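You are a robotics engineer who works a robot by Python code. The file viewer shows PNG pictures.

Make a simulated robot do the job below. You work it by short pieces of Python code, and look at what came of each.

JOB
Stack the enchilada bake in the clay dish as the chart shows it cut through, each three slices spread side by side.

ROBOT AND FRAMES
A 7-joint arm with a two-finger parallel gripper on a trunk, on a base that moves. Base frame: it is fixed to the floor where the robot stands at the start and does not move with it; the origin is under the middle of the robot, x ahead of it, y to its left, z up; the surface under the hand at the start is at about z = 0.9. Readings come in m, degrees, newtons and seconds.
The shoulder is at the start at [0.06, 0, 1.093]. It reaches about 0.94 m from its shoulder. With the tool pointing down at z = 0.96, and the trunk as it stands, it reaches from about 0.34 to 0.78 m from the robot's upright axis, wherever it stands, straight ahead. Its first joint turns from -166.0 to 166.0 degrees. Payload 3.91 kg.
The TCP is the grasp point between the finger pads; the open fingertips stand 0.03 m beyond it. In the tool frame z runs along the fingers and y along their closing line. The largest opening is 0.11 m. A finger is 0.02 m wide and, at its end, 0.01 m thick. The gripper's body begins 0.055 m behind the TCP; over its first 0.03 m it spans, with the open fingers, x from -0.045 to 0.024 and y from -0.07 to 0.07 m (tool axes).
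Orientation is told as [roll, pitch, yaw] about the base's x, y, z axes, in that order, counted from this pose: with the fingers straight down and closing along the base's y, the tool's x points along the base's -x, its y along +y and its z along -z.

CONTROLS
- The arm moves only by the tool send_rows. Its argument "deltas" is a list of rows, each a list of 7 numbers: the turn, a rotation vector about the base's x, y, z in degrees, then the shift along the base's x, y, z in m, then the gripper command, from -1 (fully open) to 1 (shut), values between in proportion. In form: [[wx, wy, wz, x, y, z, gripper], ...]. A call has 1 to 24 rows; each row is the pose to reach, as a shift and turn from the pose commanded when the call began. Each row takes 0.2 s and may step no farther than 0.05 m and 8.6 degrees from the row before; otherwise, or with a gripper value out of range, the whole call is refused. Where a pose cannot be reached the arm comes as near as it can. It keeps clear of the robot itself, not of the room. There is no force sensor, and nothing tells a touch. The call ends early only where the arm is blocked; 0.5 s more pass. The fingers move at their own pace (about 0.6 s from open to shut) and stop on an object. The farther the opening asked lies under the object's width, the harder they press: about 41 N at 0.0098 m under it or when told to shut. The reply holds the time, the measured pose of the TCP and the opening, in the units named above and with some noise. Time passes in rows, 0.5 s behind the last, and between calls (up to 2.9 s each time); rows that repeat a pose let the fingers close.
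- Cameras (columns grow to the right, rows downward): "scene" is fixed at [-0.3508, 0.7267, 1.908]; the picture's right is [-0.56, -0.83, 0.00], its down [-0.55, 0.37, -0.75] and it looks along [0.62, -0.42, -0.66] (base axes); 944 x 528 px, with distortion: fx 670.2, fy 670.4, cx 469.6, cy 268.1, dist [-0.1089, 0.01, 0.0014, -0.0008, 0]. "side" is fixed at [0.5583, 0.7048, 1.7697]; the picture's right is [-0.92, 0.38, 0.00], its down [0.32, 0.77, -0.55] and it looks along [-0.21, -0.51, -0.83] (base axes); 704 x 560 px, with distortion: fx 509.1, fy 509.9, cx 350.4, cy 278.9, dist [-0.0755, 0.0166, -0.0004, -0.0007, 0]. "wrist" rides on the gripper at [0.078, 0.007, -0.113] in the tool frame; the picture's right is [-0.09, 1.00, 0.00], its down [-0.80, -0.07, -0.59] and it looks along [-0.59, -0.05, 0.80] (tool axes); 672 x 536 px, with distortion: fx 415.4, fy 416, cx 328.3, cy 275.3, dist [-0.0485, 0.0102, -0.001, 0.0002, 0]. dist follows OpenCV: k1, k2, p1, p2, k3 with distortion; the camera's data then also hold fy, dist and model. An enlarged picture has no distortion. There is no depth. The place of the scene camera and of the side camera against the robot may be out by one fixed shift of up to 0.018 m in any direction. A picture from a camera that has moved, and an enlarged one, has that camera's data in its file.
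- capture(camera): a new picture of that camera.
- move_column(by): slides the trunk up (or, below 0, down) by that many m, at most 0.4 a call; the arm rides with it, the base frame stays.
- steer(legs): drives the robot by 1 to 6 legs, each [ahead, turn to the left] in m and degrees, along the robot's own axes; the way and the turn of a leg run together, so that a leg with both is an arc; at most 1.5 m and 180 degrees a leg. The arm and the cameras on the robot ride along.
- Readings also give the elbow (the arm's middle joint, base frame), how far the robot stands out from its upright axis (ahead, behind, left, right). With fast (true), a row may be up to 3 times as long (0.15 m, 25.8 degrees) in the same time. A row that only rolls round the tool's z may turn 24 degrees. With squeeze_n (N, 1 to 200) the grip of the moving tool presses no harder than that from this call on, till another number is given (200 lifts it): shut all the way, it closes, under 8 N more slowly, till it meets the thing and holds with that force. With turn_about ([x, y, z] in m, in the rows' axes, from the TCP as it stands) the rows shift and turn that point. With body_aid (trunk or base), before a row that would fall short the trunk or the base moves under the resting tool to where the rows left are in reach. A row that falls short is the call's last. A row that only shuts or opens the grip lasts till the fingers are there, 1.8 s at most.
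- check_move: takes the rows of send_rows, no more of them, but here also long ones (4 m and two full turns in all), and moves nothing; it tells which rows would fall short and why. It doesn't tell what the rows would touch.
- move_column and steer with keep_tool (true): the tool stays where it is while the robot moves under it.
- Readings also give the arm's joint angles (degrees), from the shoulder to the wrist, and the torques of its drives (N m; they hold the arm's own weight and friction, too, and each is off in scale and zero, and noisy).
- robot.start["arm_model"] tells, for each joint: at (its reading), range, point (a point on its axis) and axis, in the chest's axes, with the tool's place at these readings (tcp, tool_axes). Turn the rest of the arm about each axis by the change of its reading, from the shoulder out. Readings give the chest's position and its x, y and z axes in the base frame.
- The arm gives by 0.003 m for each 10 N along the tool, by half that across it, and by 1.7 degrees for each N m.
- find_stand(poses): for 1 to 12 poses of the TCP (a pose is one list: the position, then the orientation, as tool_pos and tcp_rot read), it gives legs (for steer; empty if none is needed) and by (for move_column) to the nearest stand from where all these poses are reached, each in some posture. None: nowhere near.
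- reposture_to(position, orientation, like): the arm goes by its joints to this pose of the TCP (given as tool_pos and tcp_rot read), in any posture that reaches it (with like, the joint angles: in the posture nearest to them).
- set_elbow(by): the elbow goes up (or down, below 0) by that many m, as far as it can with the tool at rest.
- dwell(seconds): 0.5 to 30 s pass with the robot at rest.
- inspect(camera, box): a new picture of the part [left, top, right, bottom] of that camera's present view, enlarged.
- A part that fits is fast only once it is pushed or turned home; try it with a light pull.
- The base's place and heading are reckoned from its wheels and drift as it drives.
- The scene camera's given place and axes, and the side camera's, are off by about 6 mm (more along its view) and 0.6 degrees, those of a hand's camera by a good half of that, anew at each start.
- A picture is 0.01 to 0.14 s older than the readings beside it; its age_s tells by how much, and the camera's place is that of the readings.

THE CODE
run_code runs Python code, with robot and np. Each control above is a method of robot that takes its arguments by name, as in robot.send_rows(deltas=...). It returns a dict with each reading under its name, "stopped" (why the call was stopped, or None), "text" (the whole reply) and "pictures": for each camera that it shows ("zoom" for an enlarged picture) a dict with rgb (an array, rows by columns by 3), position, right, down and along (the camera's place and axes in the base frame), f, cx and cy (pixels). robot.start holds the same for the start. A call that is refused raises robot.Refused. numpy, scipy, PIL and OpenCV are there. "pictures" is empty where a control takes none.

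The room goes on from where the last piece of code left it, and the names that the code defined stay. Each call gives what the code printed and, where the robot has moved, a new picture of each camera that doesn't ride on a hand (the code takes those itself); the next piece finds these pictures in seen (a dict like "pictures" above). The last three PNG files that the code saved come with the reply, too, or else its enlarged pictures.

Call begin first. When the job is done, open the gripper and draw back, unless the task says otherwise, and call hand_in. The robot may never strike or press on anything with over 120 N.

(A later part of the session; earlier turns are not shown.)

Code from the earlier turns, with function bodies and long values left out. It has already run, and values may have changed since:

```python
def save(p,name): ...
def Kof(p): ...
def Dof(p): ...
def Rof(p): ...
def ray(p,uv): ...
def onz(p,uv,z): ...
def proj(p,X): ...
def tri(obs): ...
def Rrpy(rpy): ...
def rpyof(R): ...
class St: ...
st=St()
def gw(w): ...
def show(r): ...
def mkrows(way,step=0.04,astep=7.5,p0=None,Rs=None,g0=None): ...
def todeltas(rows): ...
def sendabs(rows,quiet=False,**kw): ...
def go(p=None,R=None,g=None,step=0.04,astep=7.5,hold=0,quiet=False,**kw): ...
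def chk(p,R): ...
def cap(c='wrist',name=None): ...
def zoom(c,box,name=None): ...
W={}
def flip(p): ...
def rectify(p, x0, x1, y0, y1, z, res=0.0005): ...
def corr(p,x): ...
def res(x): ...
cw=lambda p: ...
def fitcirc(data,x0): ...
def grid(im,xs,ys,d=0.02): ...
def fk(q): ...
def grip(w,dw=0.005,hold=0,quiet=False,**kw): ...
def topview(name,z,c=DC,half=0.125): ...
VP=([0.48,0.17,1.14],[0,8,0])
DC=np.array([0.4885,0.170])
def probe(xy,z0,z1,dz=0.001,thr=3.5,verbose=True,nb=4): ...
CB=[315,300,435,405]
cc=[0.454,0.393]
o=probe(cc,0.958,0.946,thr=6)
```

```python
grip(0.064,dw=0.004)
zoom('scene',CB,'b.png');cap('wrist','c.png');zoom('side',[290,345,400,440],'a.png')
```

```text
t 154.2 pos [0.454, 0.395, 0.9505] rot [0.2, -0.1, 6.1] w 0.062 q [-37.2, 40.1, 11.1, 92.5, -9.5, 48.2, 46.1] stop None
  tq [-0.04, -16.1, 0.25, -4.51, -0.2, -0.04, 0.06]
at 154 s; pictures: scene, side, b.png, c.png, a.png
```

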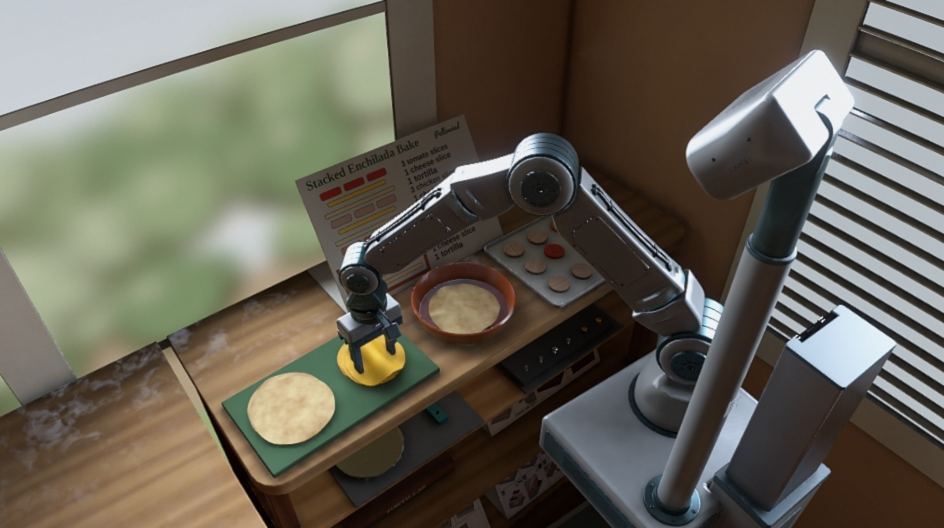

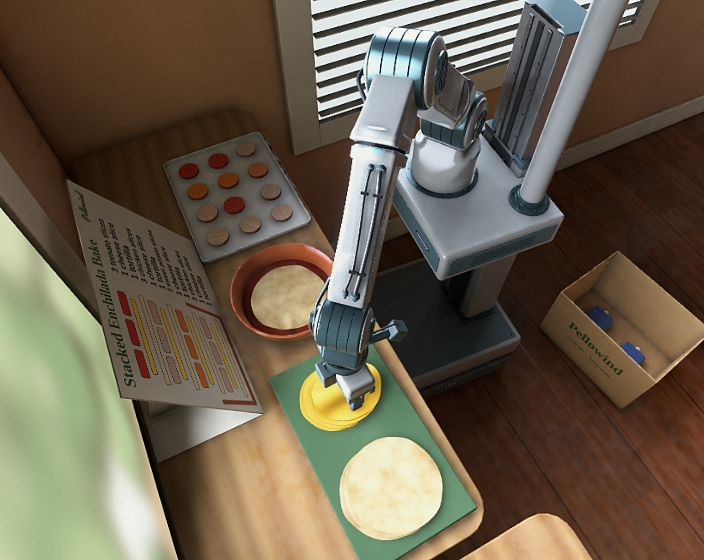

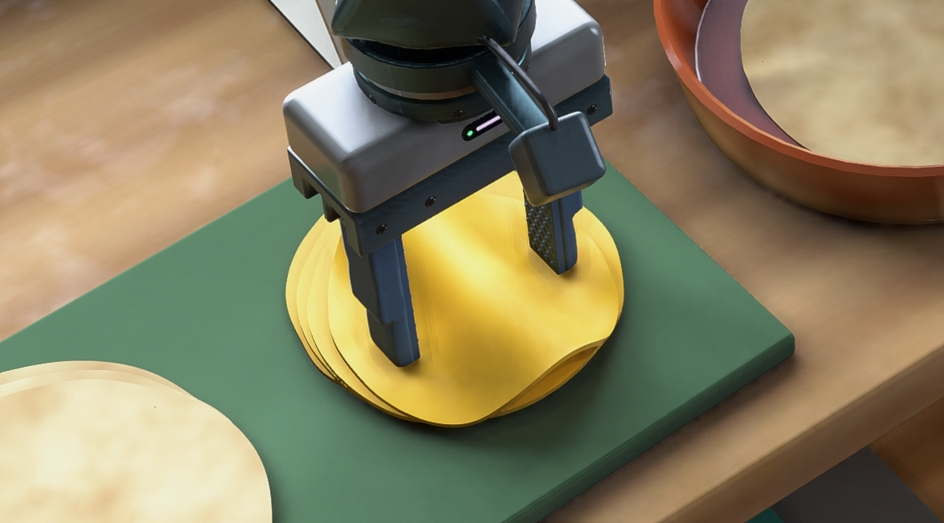

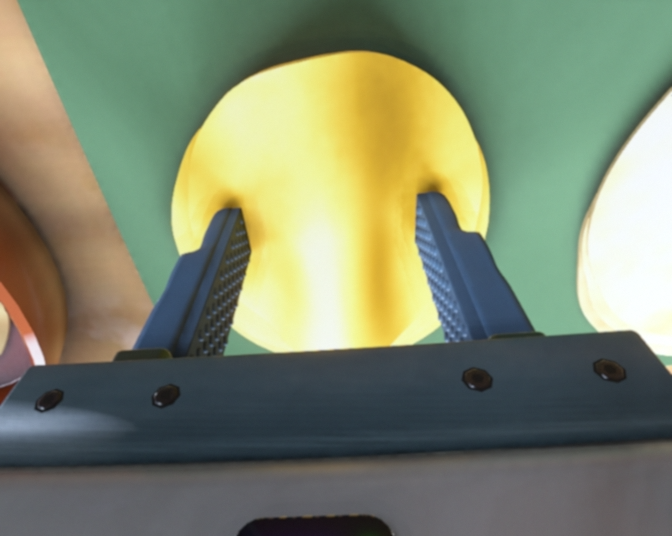

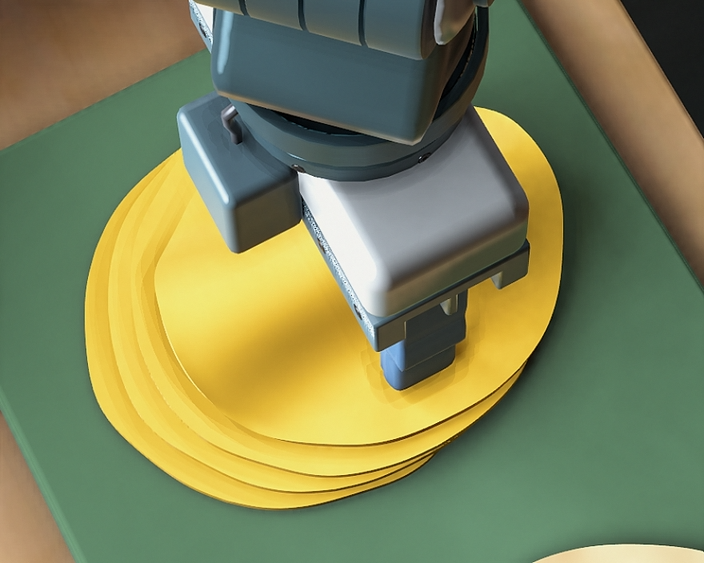

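```python
grip(0.036,dw=0.004)
zoom('scene',CB,'a.png')
grip(0.016,dw=0.004)
zoom('scene',CB,'b.png');cap('wrist','c.png')
```

```text
t 156.6 pos [0.4539, 0.395, 0.9506] rot [-0.3, -0.2, 5.9] w 0.0364 q [-37.4, 40.2, 11.0, 92.3, -9.6, 48.6, 46.2] stop None
  tq [-0.14, -15.85, 1.13, -5.32, 0.01, 0.01, -0.04]
t 158.4 pos [0.4539, 0.3948, 0.9506] rot [0.3, 0.0, 6.1] w 0.0168 q [-37.1, 40.1, 11.2, 92.5, -9.4, 48.2, 45.9] stop None
  tq [-0.86, -15.8, 1.11, -4.95, -0.01, 0.32, 0.05]
at 158 s; pictures: scene, side, a.png, b.png, c.png
```

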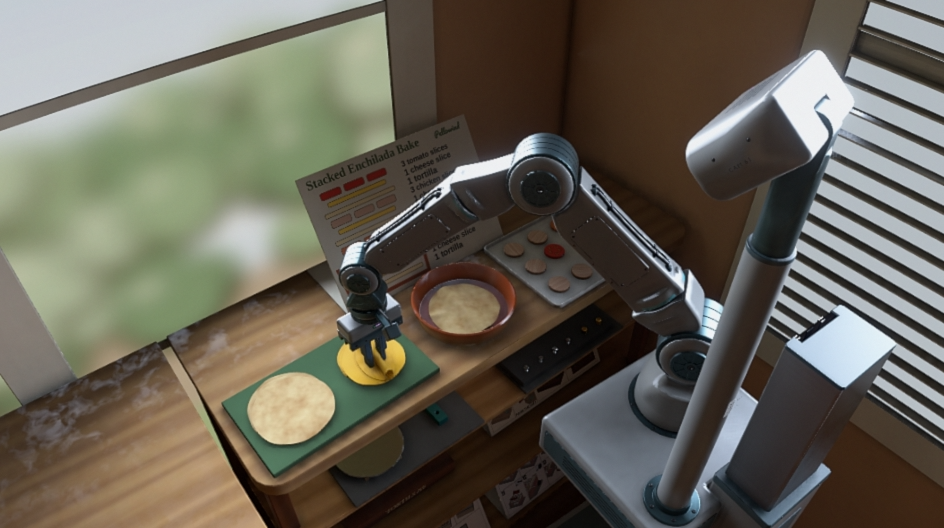

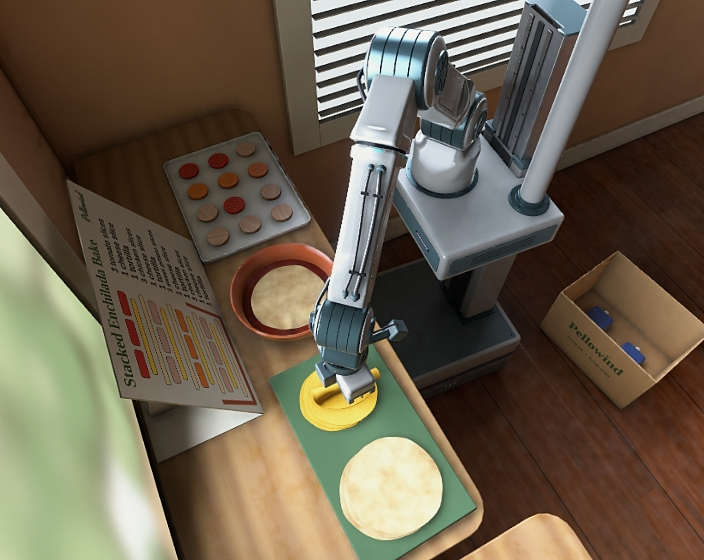

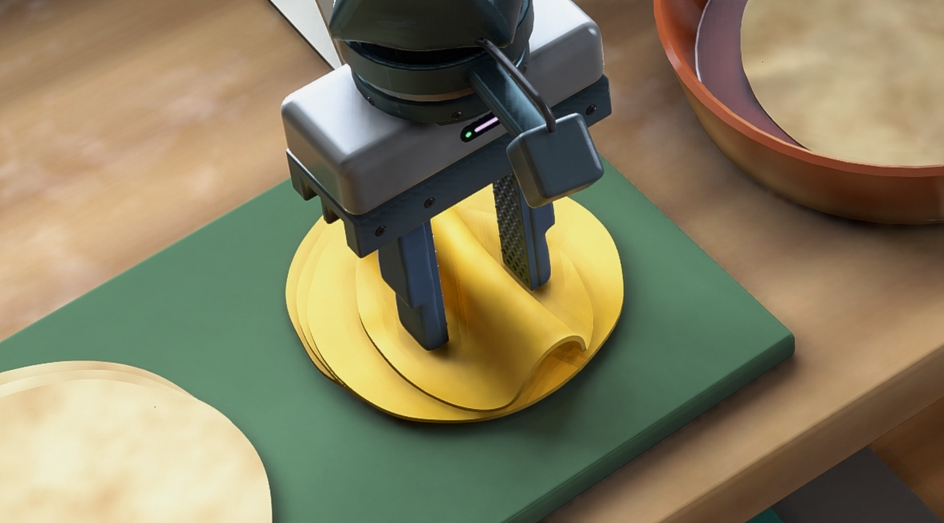

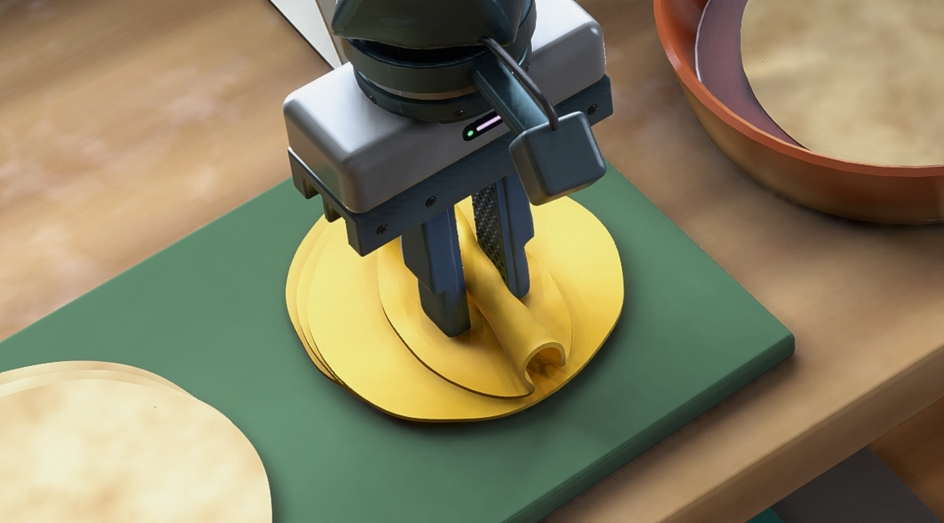

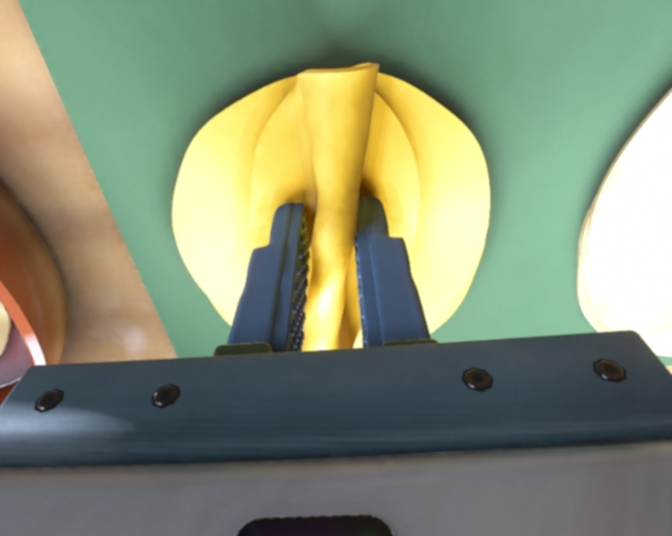

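```python
grip(0.0055,dw=0.004,hold=1)
go([*cc,0.975],step=0.005)
zoom('scene',CB,'a.png')
go([*cc,1.02],step=0.01)
zoom('scene',[315,280,435,405],'b.png');cap('wrist','c.png')
```

```text
t 160.3 pos [0.4537, 0.3949, 0.9507] rot [0.2, -0.3, 6.1] w 0.0042 q [-37.4, 40.0, 11.0, 92.7, -9.6, 48.0, 46.2] stop None
  tq [-0.31, -15.87, 1.08, -4.9, -0.04, 0.05, 0.01]
t 162.7 pos [0.4542, 0.3936, 0.9759] rot [-0.1, 0.2, 6.1] w 0.0041 q [-37.0, 38.0, 11.4, 91.6, -8.9, 51.4, 45.6] stop None
t 165.4 pos [0.4528, 0.3931, 1.0191] rot [-0.1, 0.2, 6.1] w 0.0041 q [-36.7, 34.6, 11.9, 89.5, -7.9, 56.7, 44.9] stop None
at 166 s; pictures: scene, side, a.png, b.png, c.png
```

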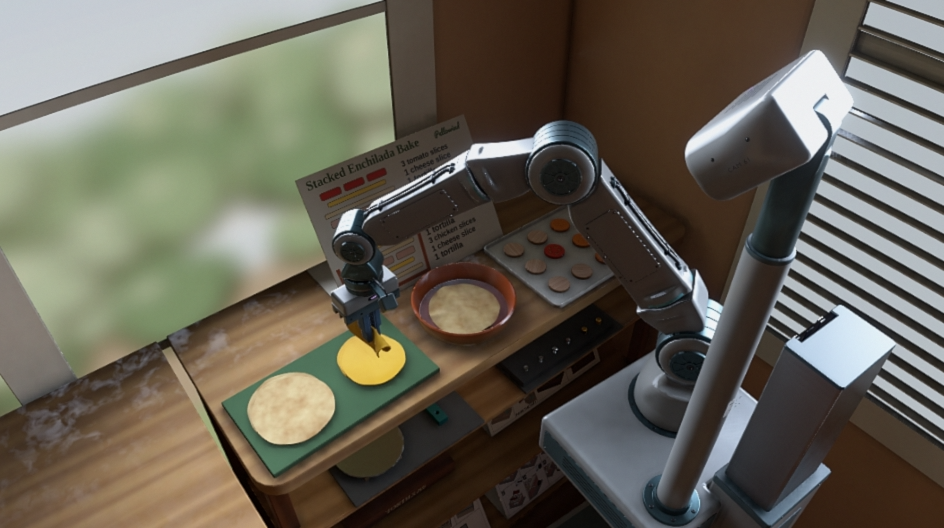

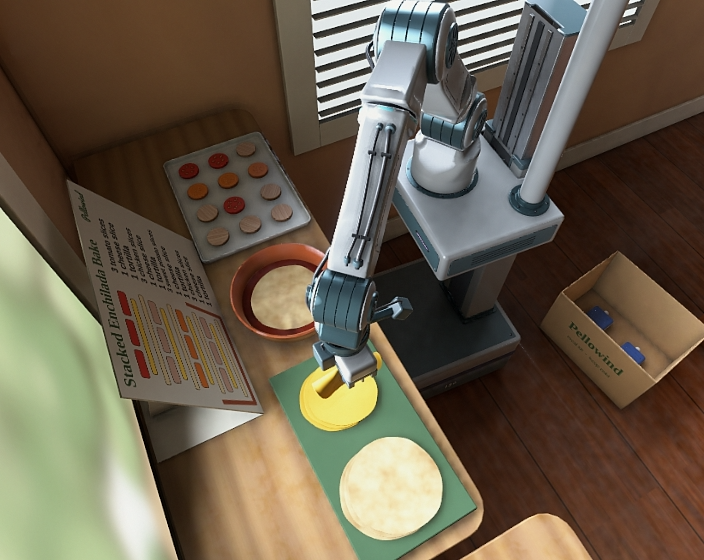

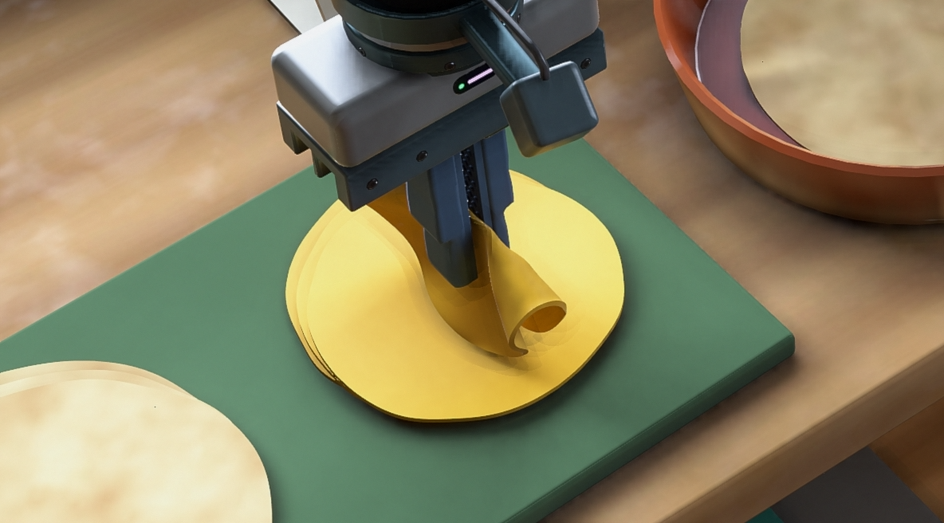

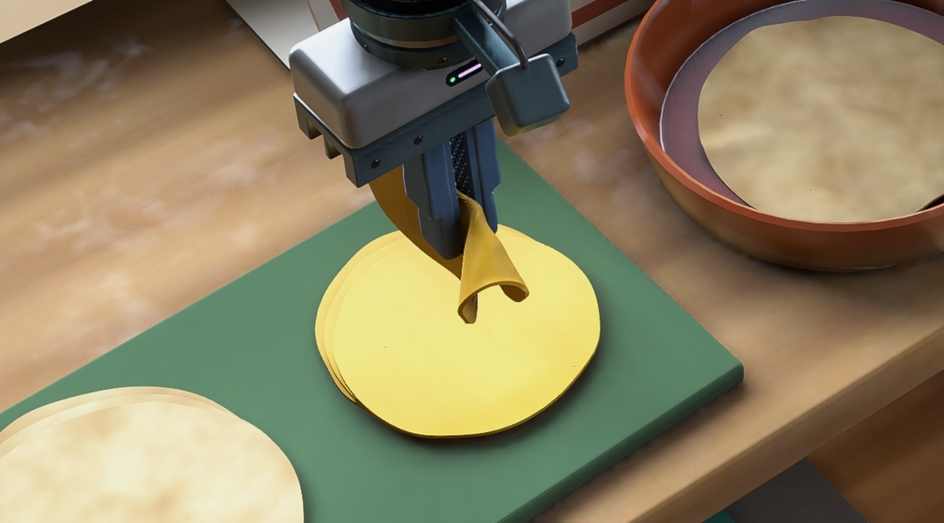

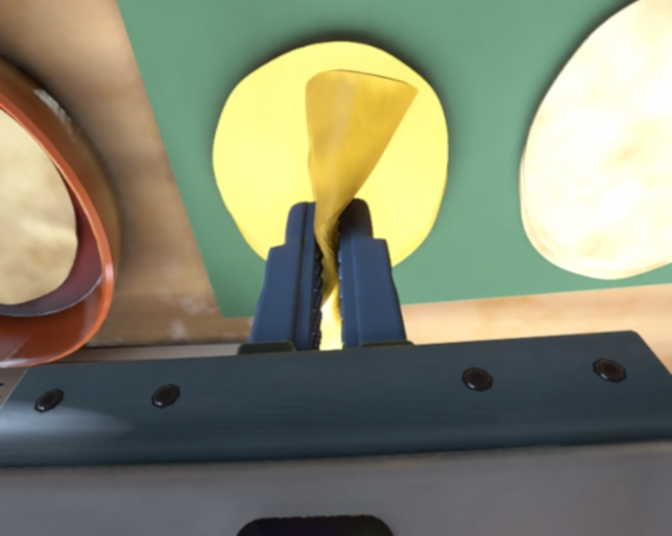

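```python
r=robot.dwell(seconds=0.5);show(r)
p=zoom('scene',[330,295,410,370],'a.png')
zoom('side',[290,330,400,420],'b.png')
zoom('wrist',[230,40,450,360],'c.png')
```

```text
t 169.7 pos [0.4527, 0.3931, 1.0189] rot [-0.2, 0.2, 6.0] w 0.0059 q [-36.8, 34.6, 11.8, 89.5, -7.9, 56.9, 45.0] stop None
at 170 s; pictures: scene, side, a.png, b.png, c.png
```

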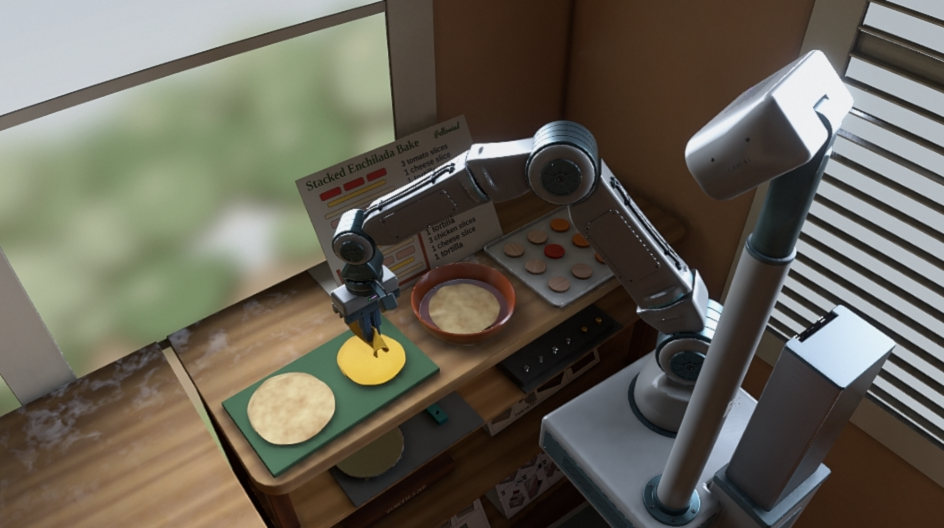

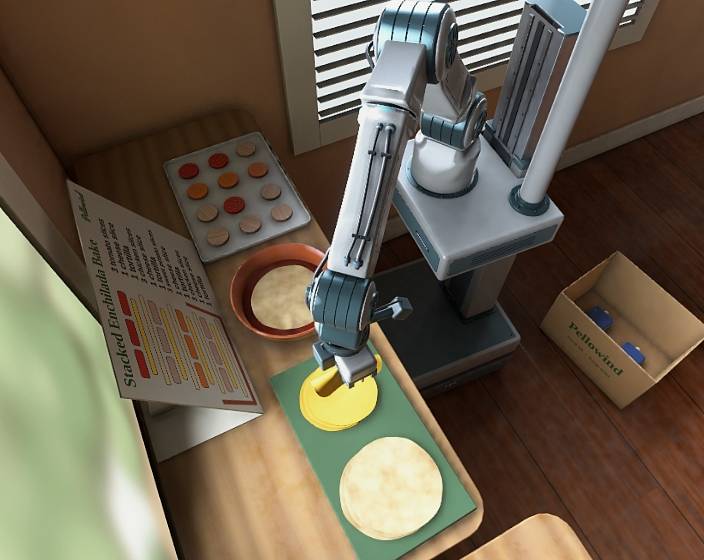

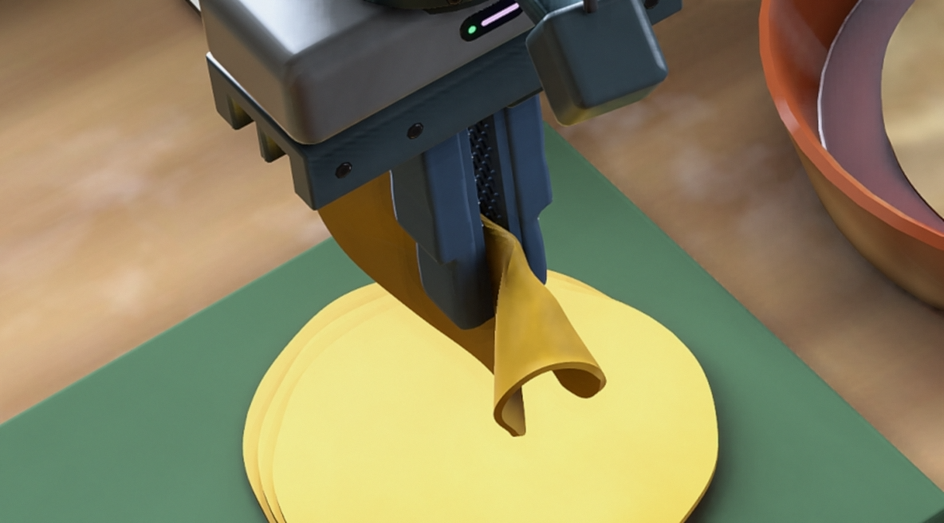

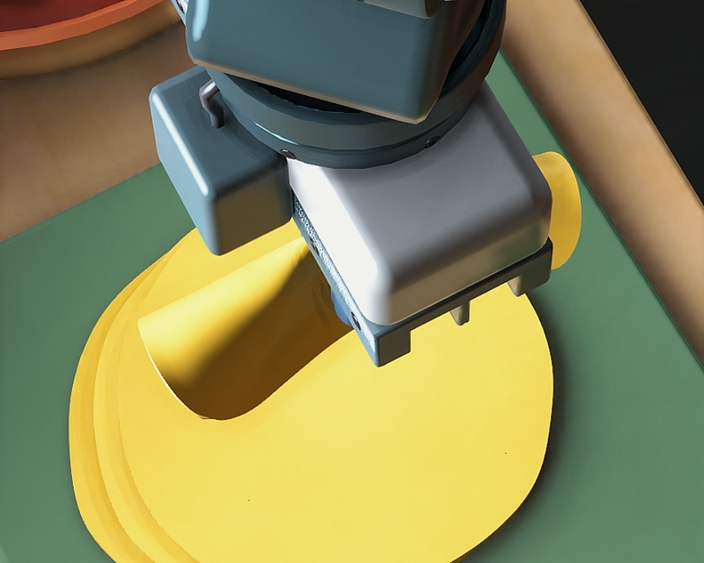

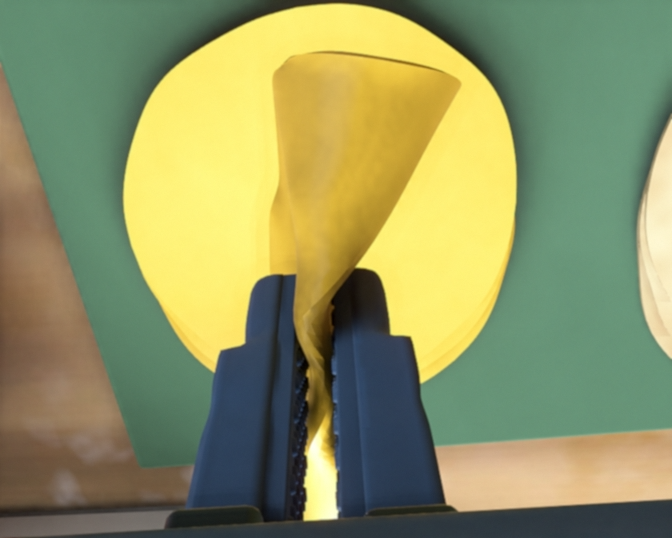

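```python
go([*cc,1.04],step=0.015,quiet=True)
go([*DC,1.04],step=0.02,quiet=True)
go([*DC,0.985],step=0.01,quiet=True)
go([*DC,0.970],step=0.004)
DB=[420,255,510,340]
zoom('scene',DB,'a.png')
grip(0.010,dw=0.004)
zoom('scene',DB,'b.png');cap('wrist','c.png')
```

```text
t 176.8 pos [0.4887, 0.1699, 0.9699] rot [-0.2, 0.3, 6.0] w 0.0059 q [-13.6, 27.1, 9.9, 112.6, -6.9, 41.1, 21.7] stop None
t 177.2 pos [0.4888, 0.1701, 0.9697] rot [-0.2, 0.3, 6.0] w 0.0101 q [-13.6, 27.1, 9.9, 112.6, -6.9, 41.1, 21.7] stop None
  tq [-0.73, -14.72, 0.45, -6.59, -0.06, 0.17, 0.04]
at 178 s; pictures: scene, side, a.png, b.png, c.png
```

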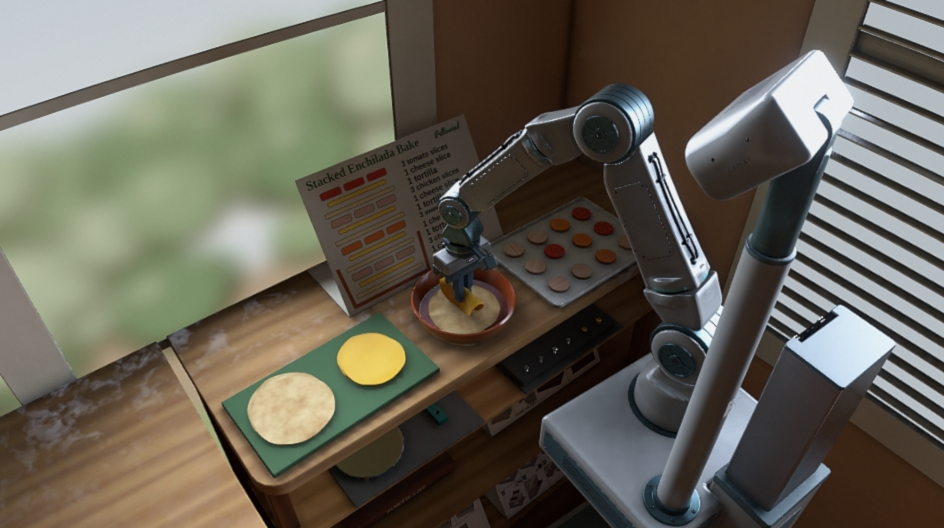

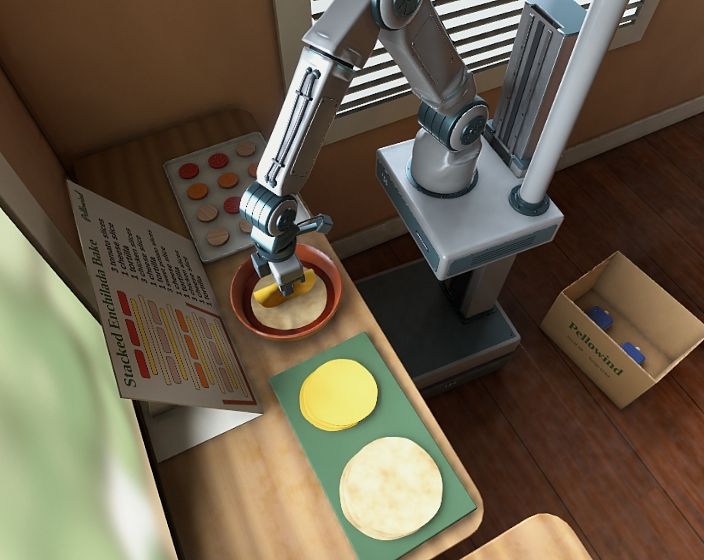

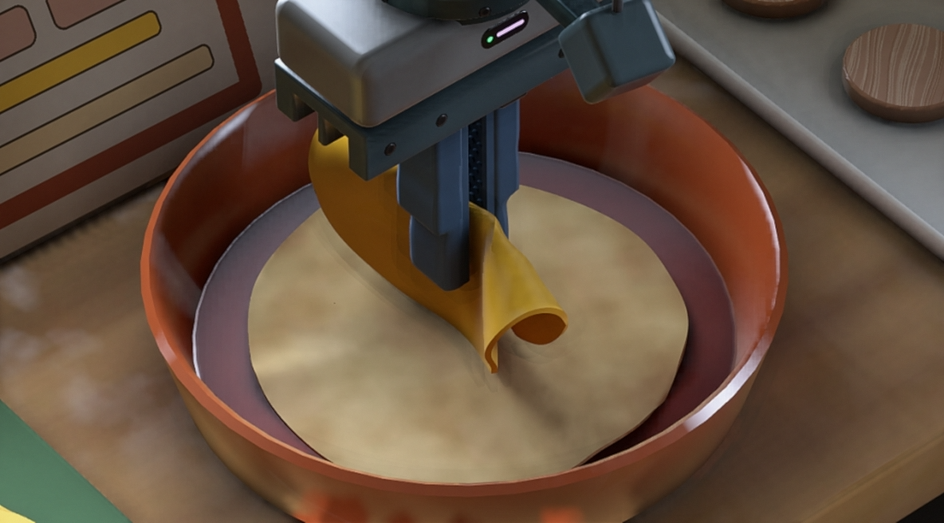

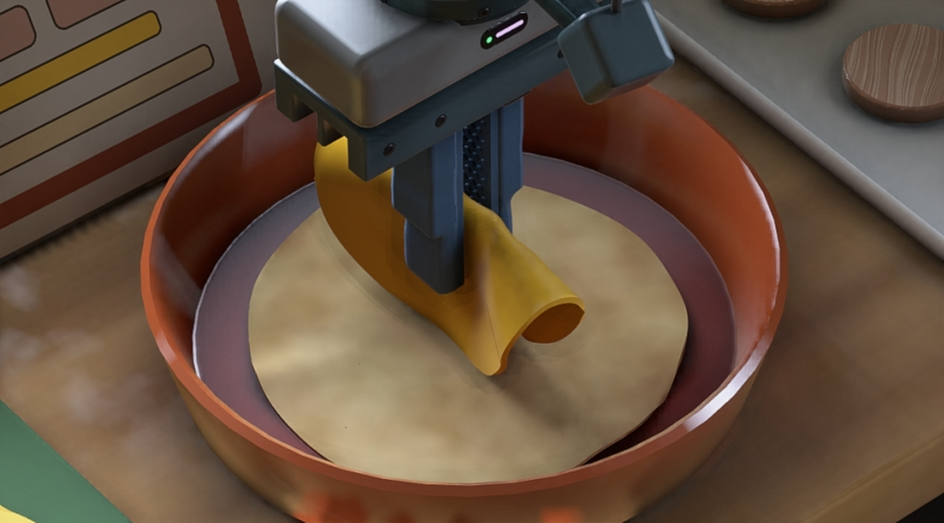

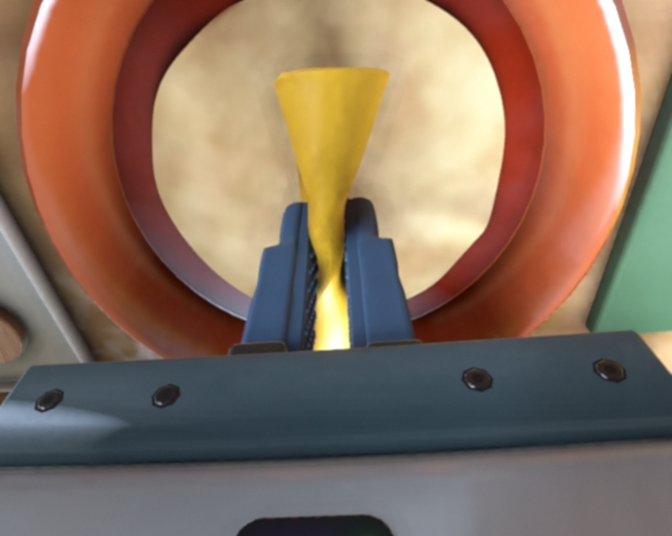

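```python
grip(0.016,dw=0.003)
zoom('scene',DB,'a.png')
grip(0.023,dw=0.003)
zoom('scene',DB,'b.png');cap('wrist','c.png')
```

```text
t 178.5 pos [0.4882, 0.1694, 0.9696] rot [-0.2, 0.3, 6.0] w 0.016 q [-13.6, 27.0, 9.9, 112.7, -6.9, 41.0, 21.7] stop None
  tq [-0.26, -15.33, 0.48, -6.3, -0.02, 0.16, 0.01]
t 179.7 pos [0.4884, 0.1696, 0.9698] rot [-0.2, 0.3, 6.0] w 0.0229 q [-13.6, 27.0, 9.8, 112.7, -6.9, 41.0, 21.7] stop None
  tq [-0.68, -14.87, 1.17, -5.79, -0.08, 0.03, -0.01]
at 180 s; pictures: scene, side, a.png, b.png, c.png
```

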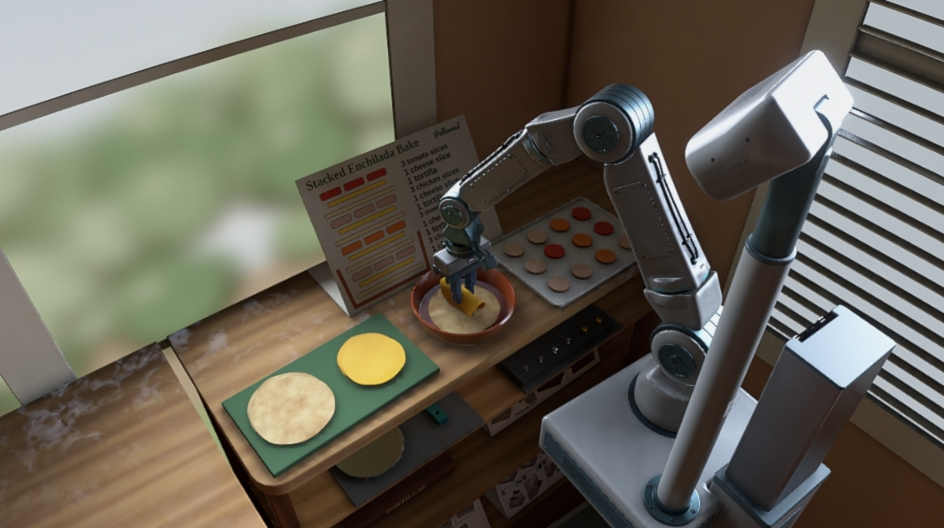

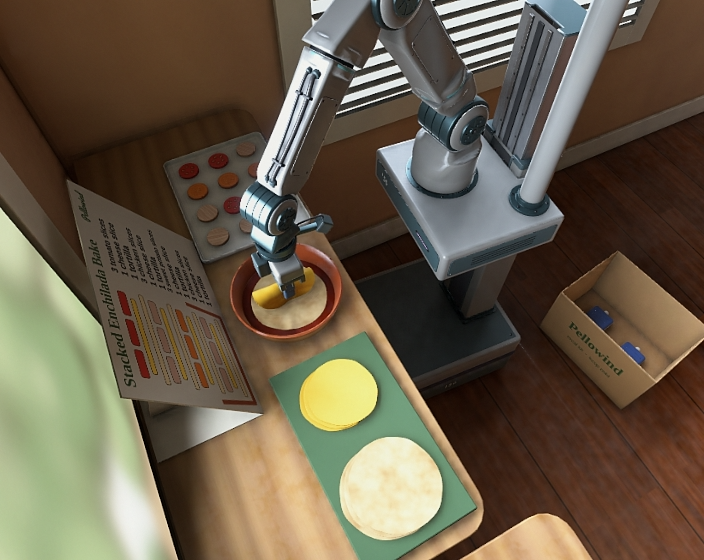

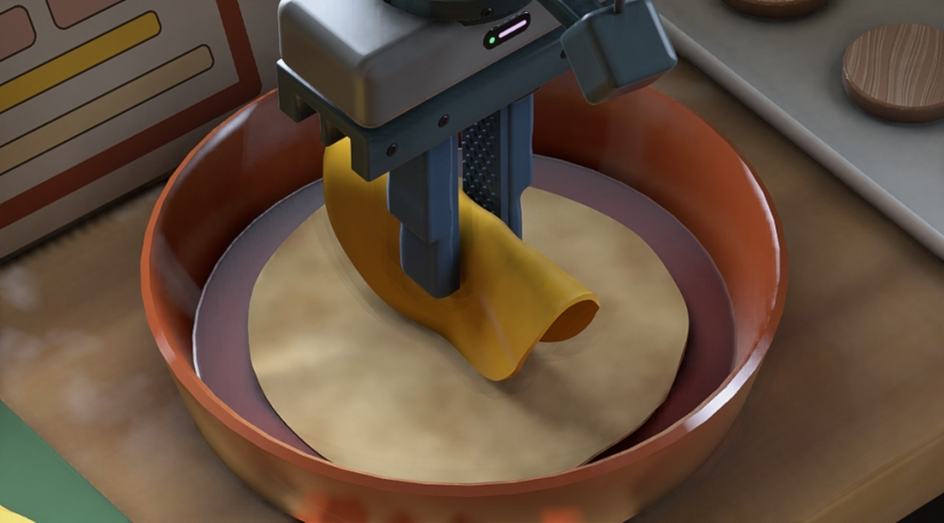

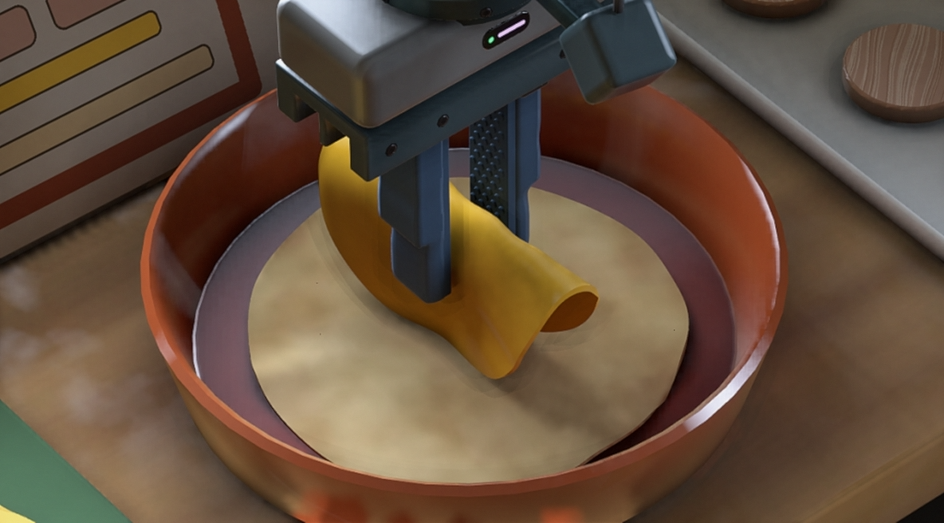

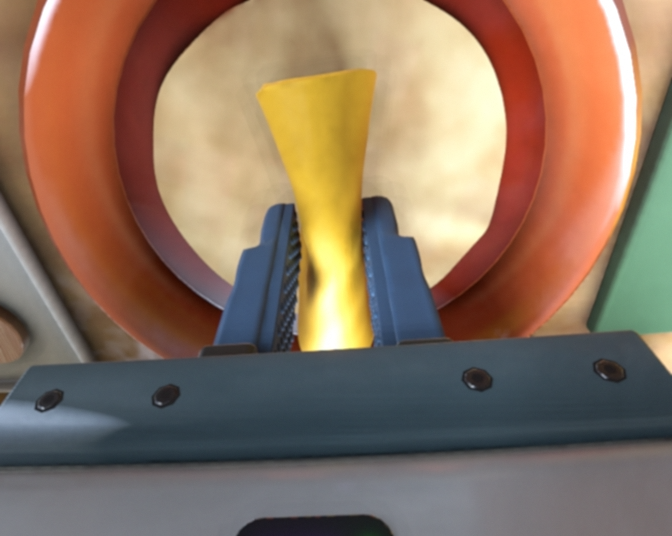

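```python
zoom('side',[240,250,335,330],'a.png')
zoom('scene',[432,270,497,325],'b.png')
zoom('wrist',[230,40,450,360],'c.png')
```

```text
at 180 s; pictures: a.png, b.png, c.png
```

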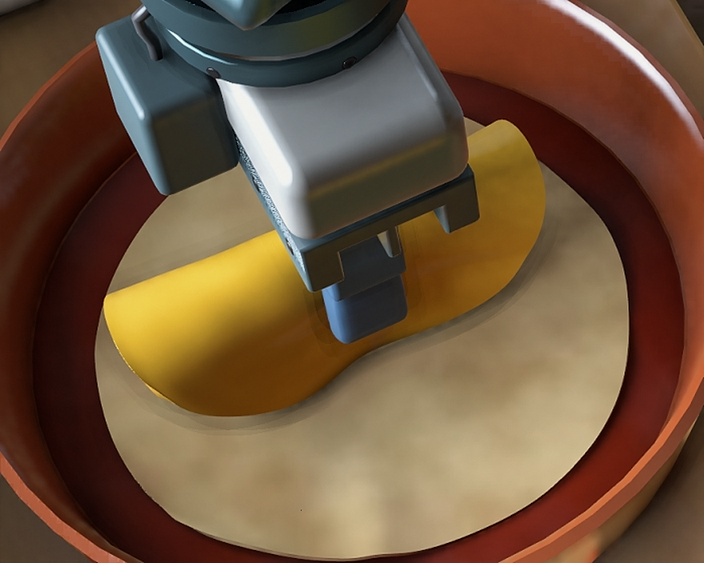

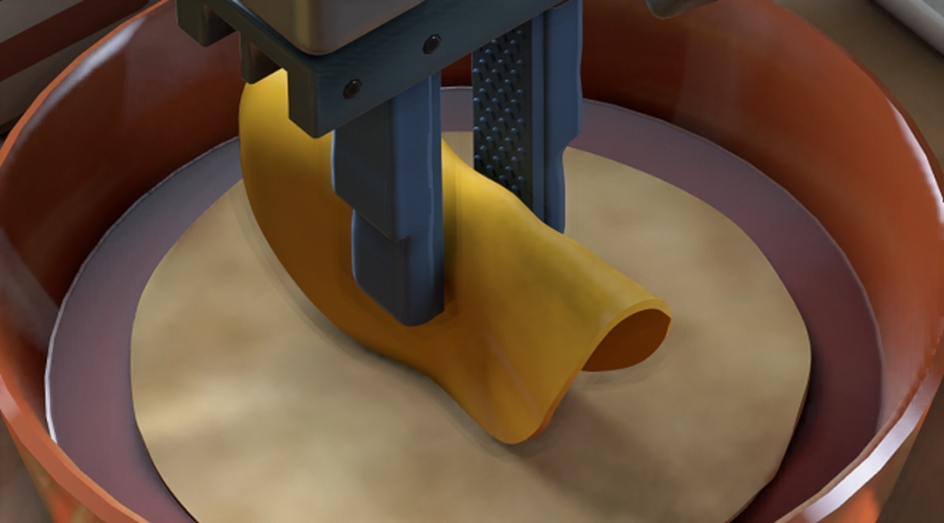

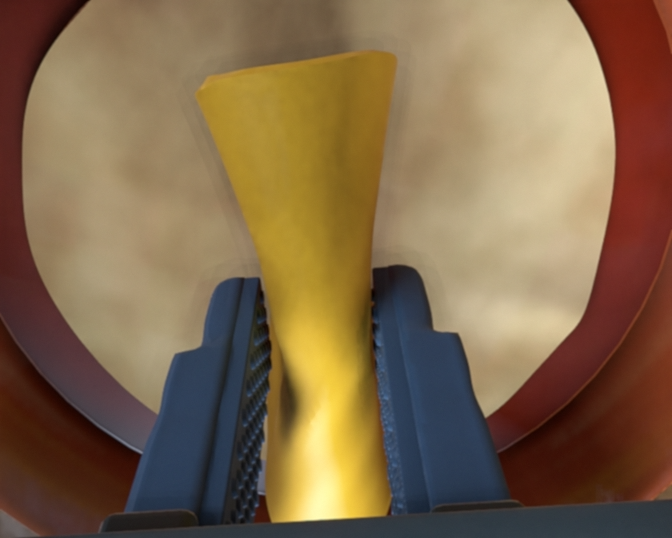

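```python
grip(0.033,dw=0.003)
zoom('side',[240,250,335,330],'a.png')
zoom('scene',[432,270,497,325],'b.png')
cap('wrist','c.png')
```

```text
t 180.7 pos [0.4883, 0.1697, 0.9704] rot [-0.2, 0.3, 6.0] w 0.033 q [-13.6, 27.0, 9.8, 112.6, -6.9, 41.2, 21.7] stop None
  tq [-0.45, -15.38, 0.92, -6.28, 0.06, 0.19, -0.03]
at 181 s; pictures: scene, side, a.png, b.png, c.png
```

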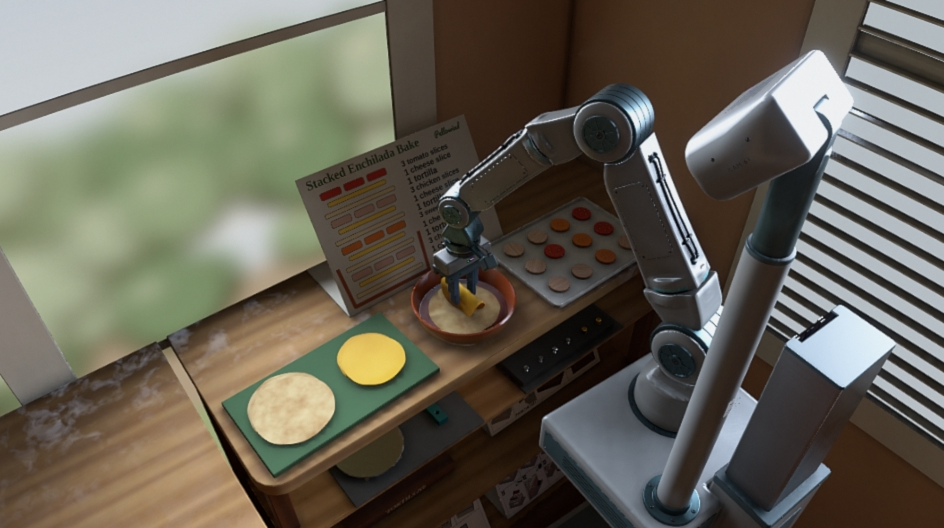

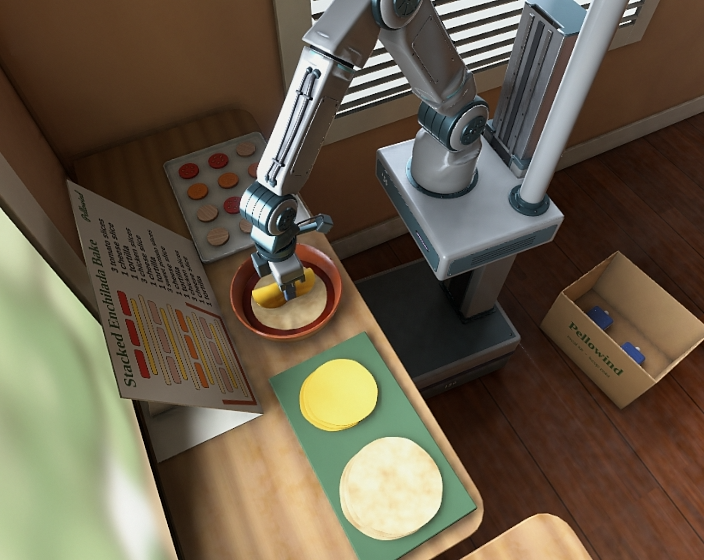

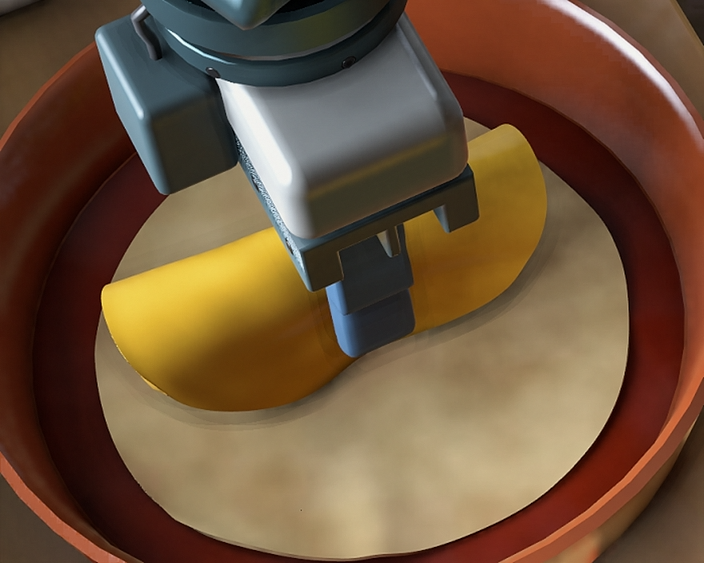

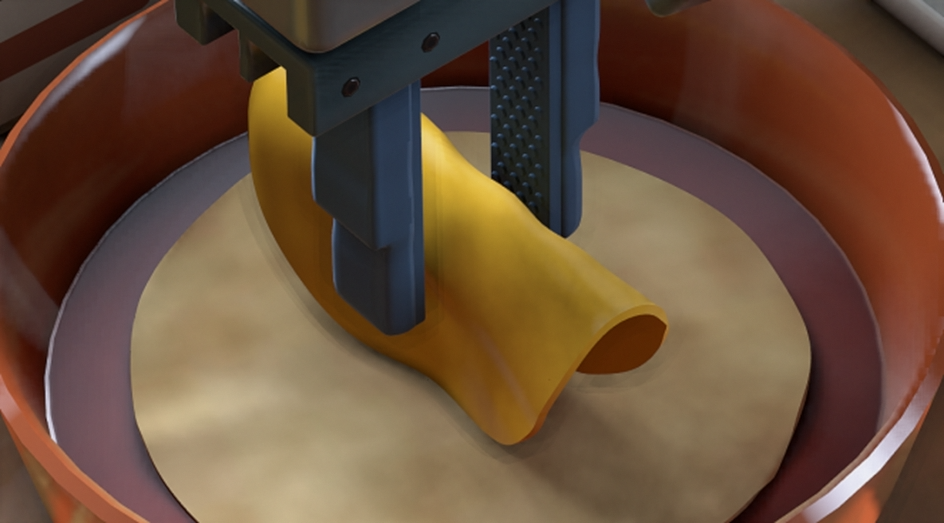

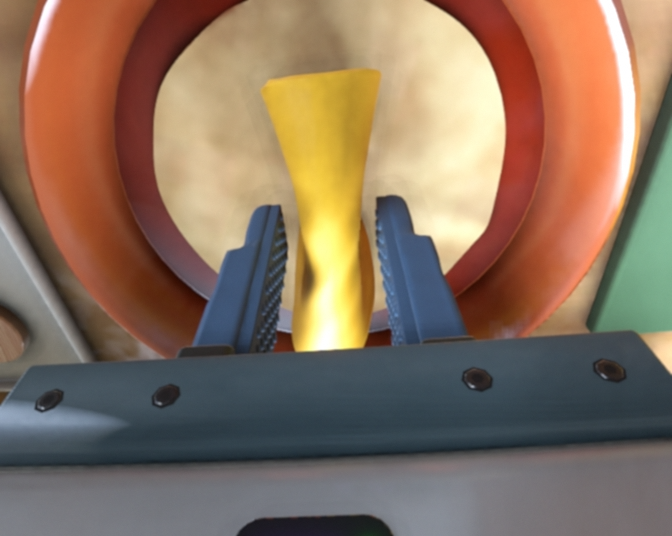

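```python
grip(0.06,dw=0.01,quiet=True)
go([*DC,1.03],step=0.015)
for p,R in [([0.44,0.168,1.0],[0,-45,6]),([0.45,0.168,1.0],[0,-40,6]),([0.44,0.168,0.99],[0,-50,6])]:
    print(p,R,chk(p,R))
zoom('side',[240,250,335,330],'a.png')
zoom('scene',[432,270,497,325],'b.png')
cap('wrist','c.png')
```

```text
t 183.0 pos [0.4884, 0.17, 1.0291] rot [-0.2, 0.3, 6.0] w 0.0601 q [-12.9, 21.4, 10.7, 109.6, -5.2, 49.6, 20.4] stop None
[0.44, 0.168, 1.0] [0, -45, 6] every row is in reach
[0.45, 0.168, 1.0] [0, -40, 6] every row is in reach
[0.44, 0.168, 0.99] [0, -50, 6] would fall short: row 1 (row 1: joint 4 at its end (1 is at the shoulder); short by 0.005 m and 3.0 degrees; the last pose is in reach with the trunk moved by -0.05 m; with body_aid the robot looks for a place from which the rows are in reach)
at 183 s; pictures: scene, side, a.png, b.png, c.png
```

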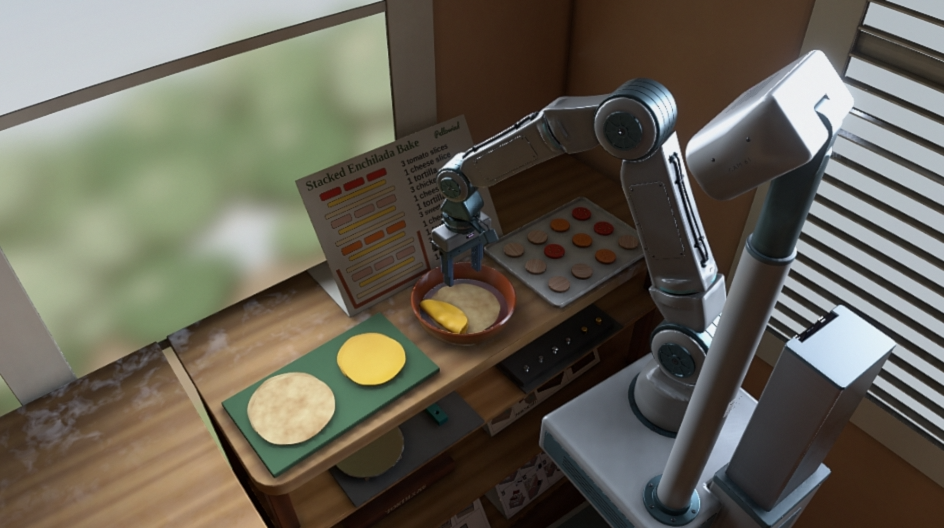

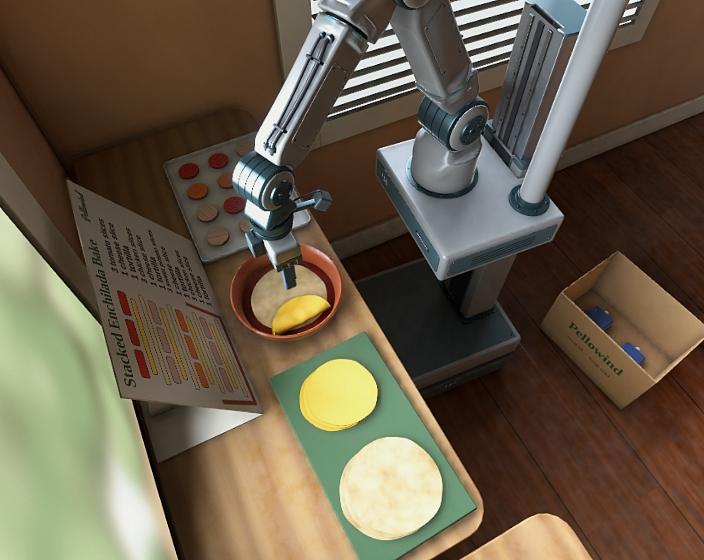

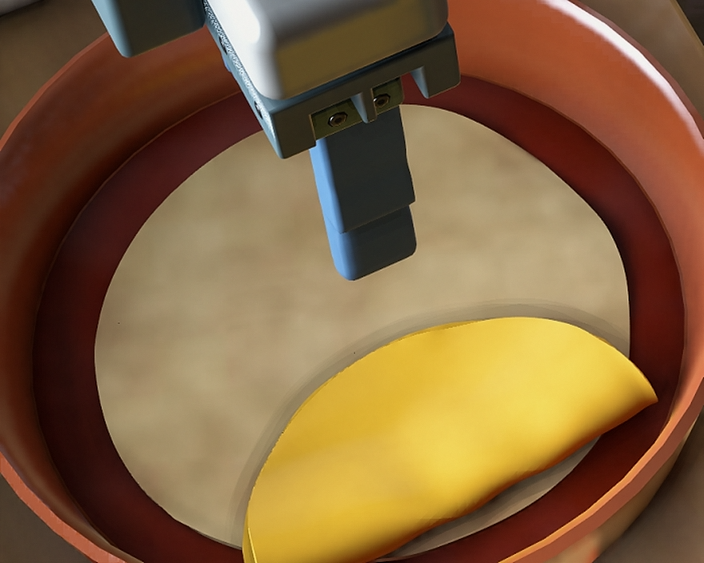

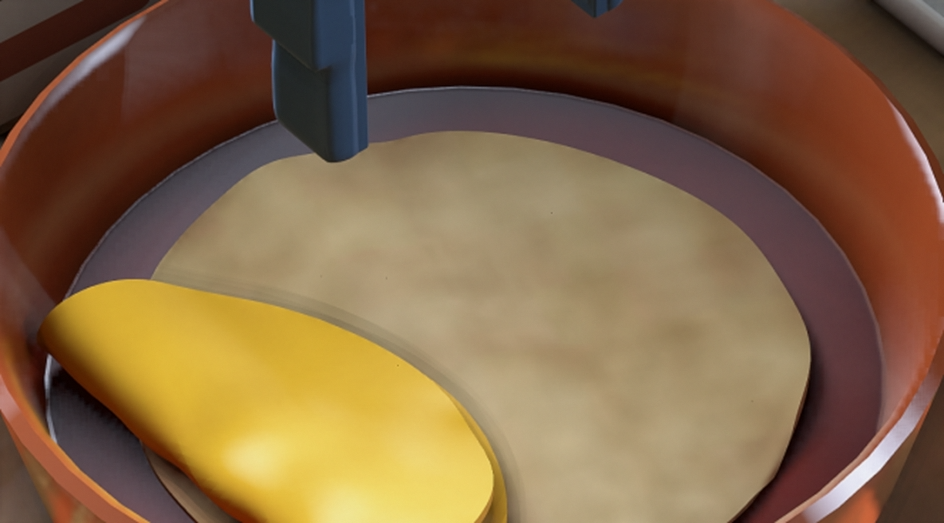

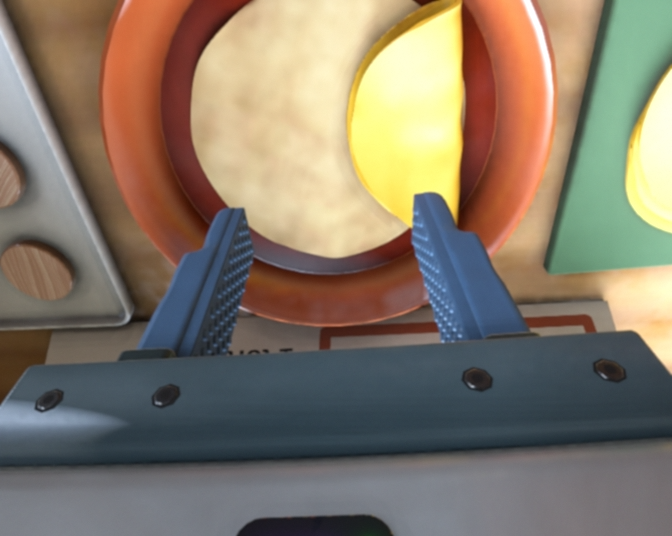

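```python
go([0.48,0.19,1.12],[0,8,0],g=-1,quiet=True)
W['f1']=topview('a.png',0.917)
go([0.45,0.205,1.02],[0,-30,0],quiet=True)
go([0.45,0.205,1.0],[0,-40,0])
p=cap();W['f2']=p
c=proj(cw(p),[0.48,0.21,0.92]);print(c)
z=zoom('wrist',[c[0]-130,max(0,c[1]-100),c[0]+130,c[1]+100]);save(flip(z),'b.png');W['f2z']=z
zoom('side',[255,280,345,345],'c.png')
```

```text
t 186.7 pos [0.4493, 0.2036, 0.9991] rot [-0.3, -40.0, 0.3] w 0.1099 q [-51.9, 15.4, -14.6, 137.6, -103.9, 20.8, 137.7] stop None
[333.2677 108.3524]
at 187 s; pictures: scene, side, a.png, b.png, c.png
```

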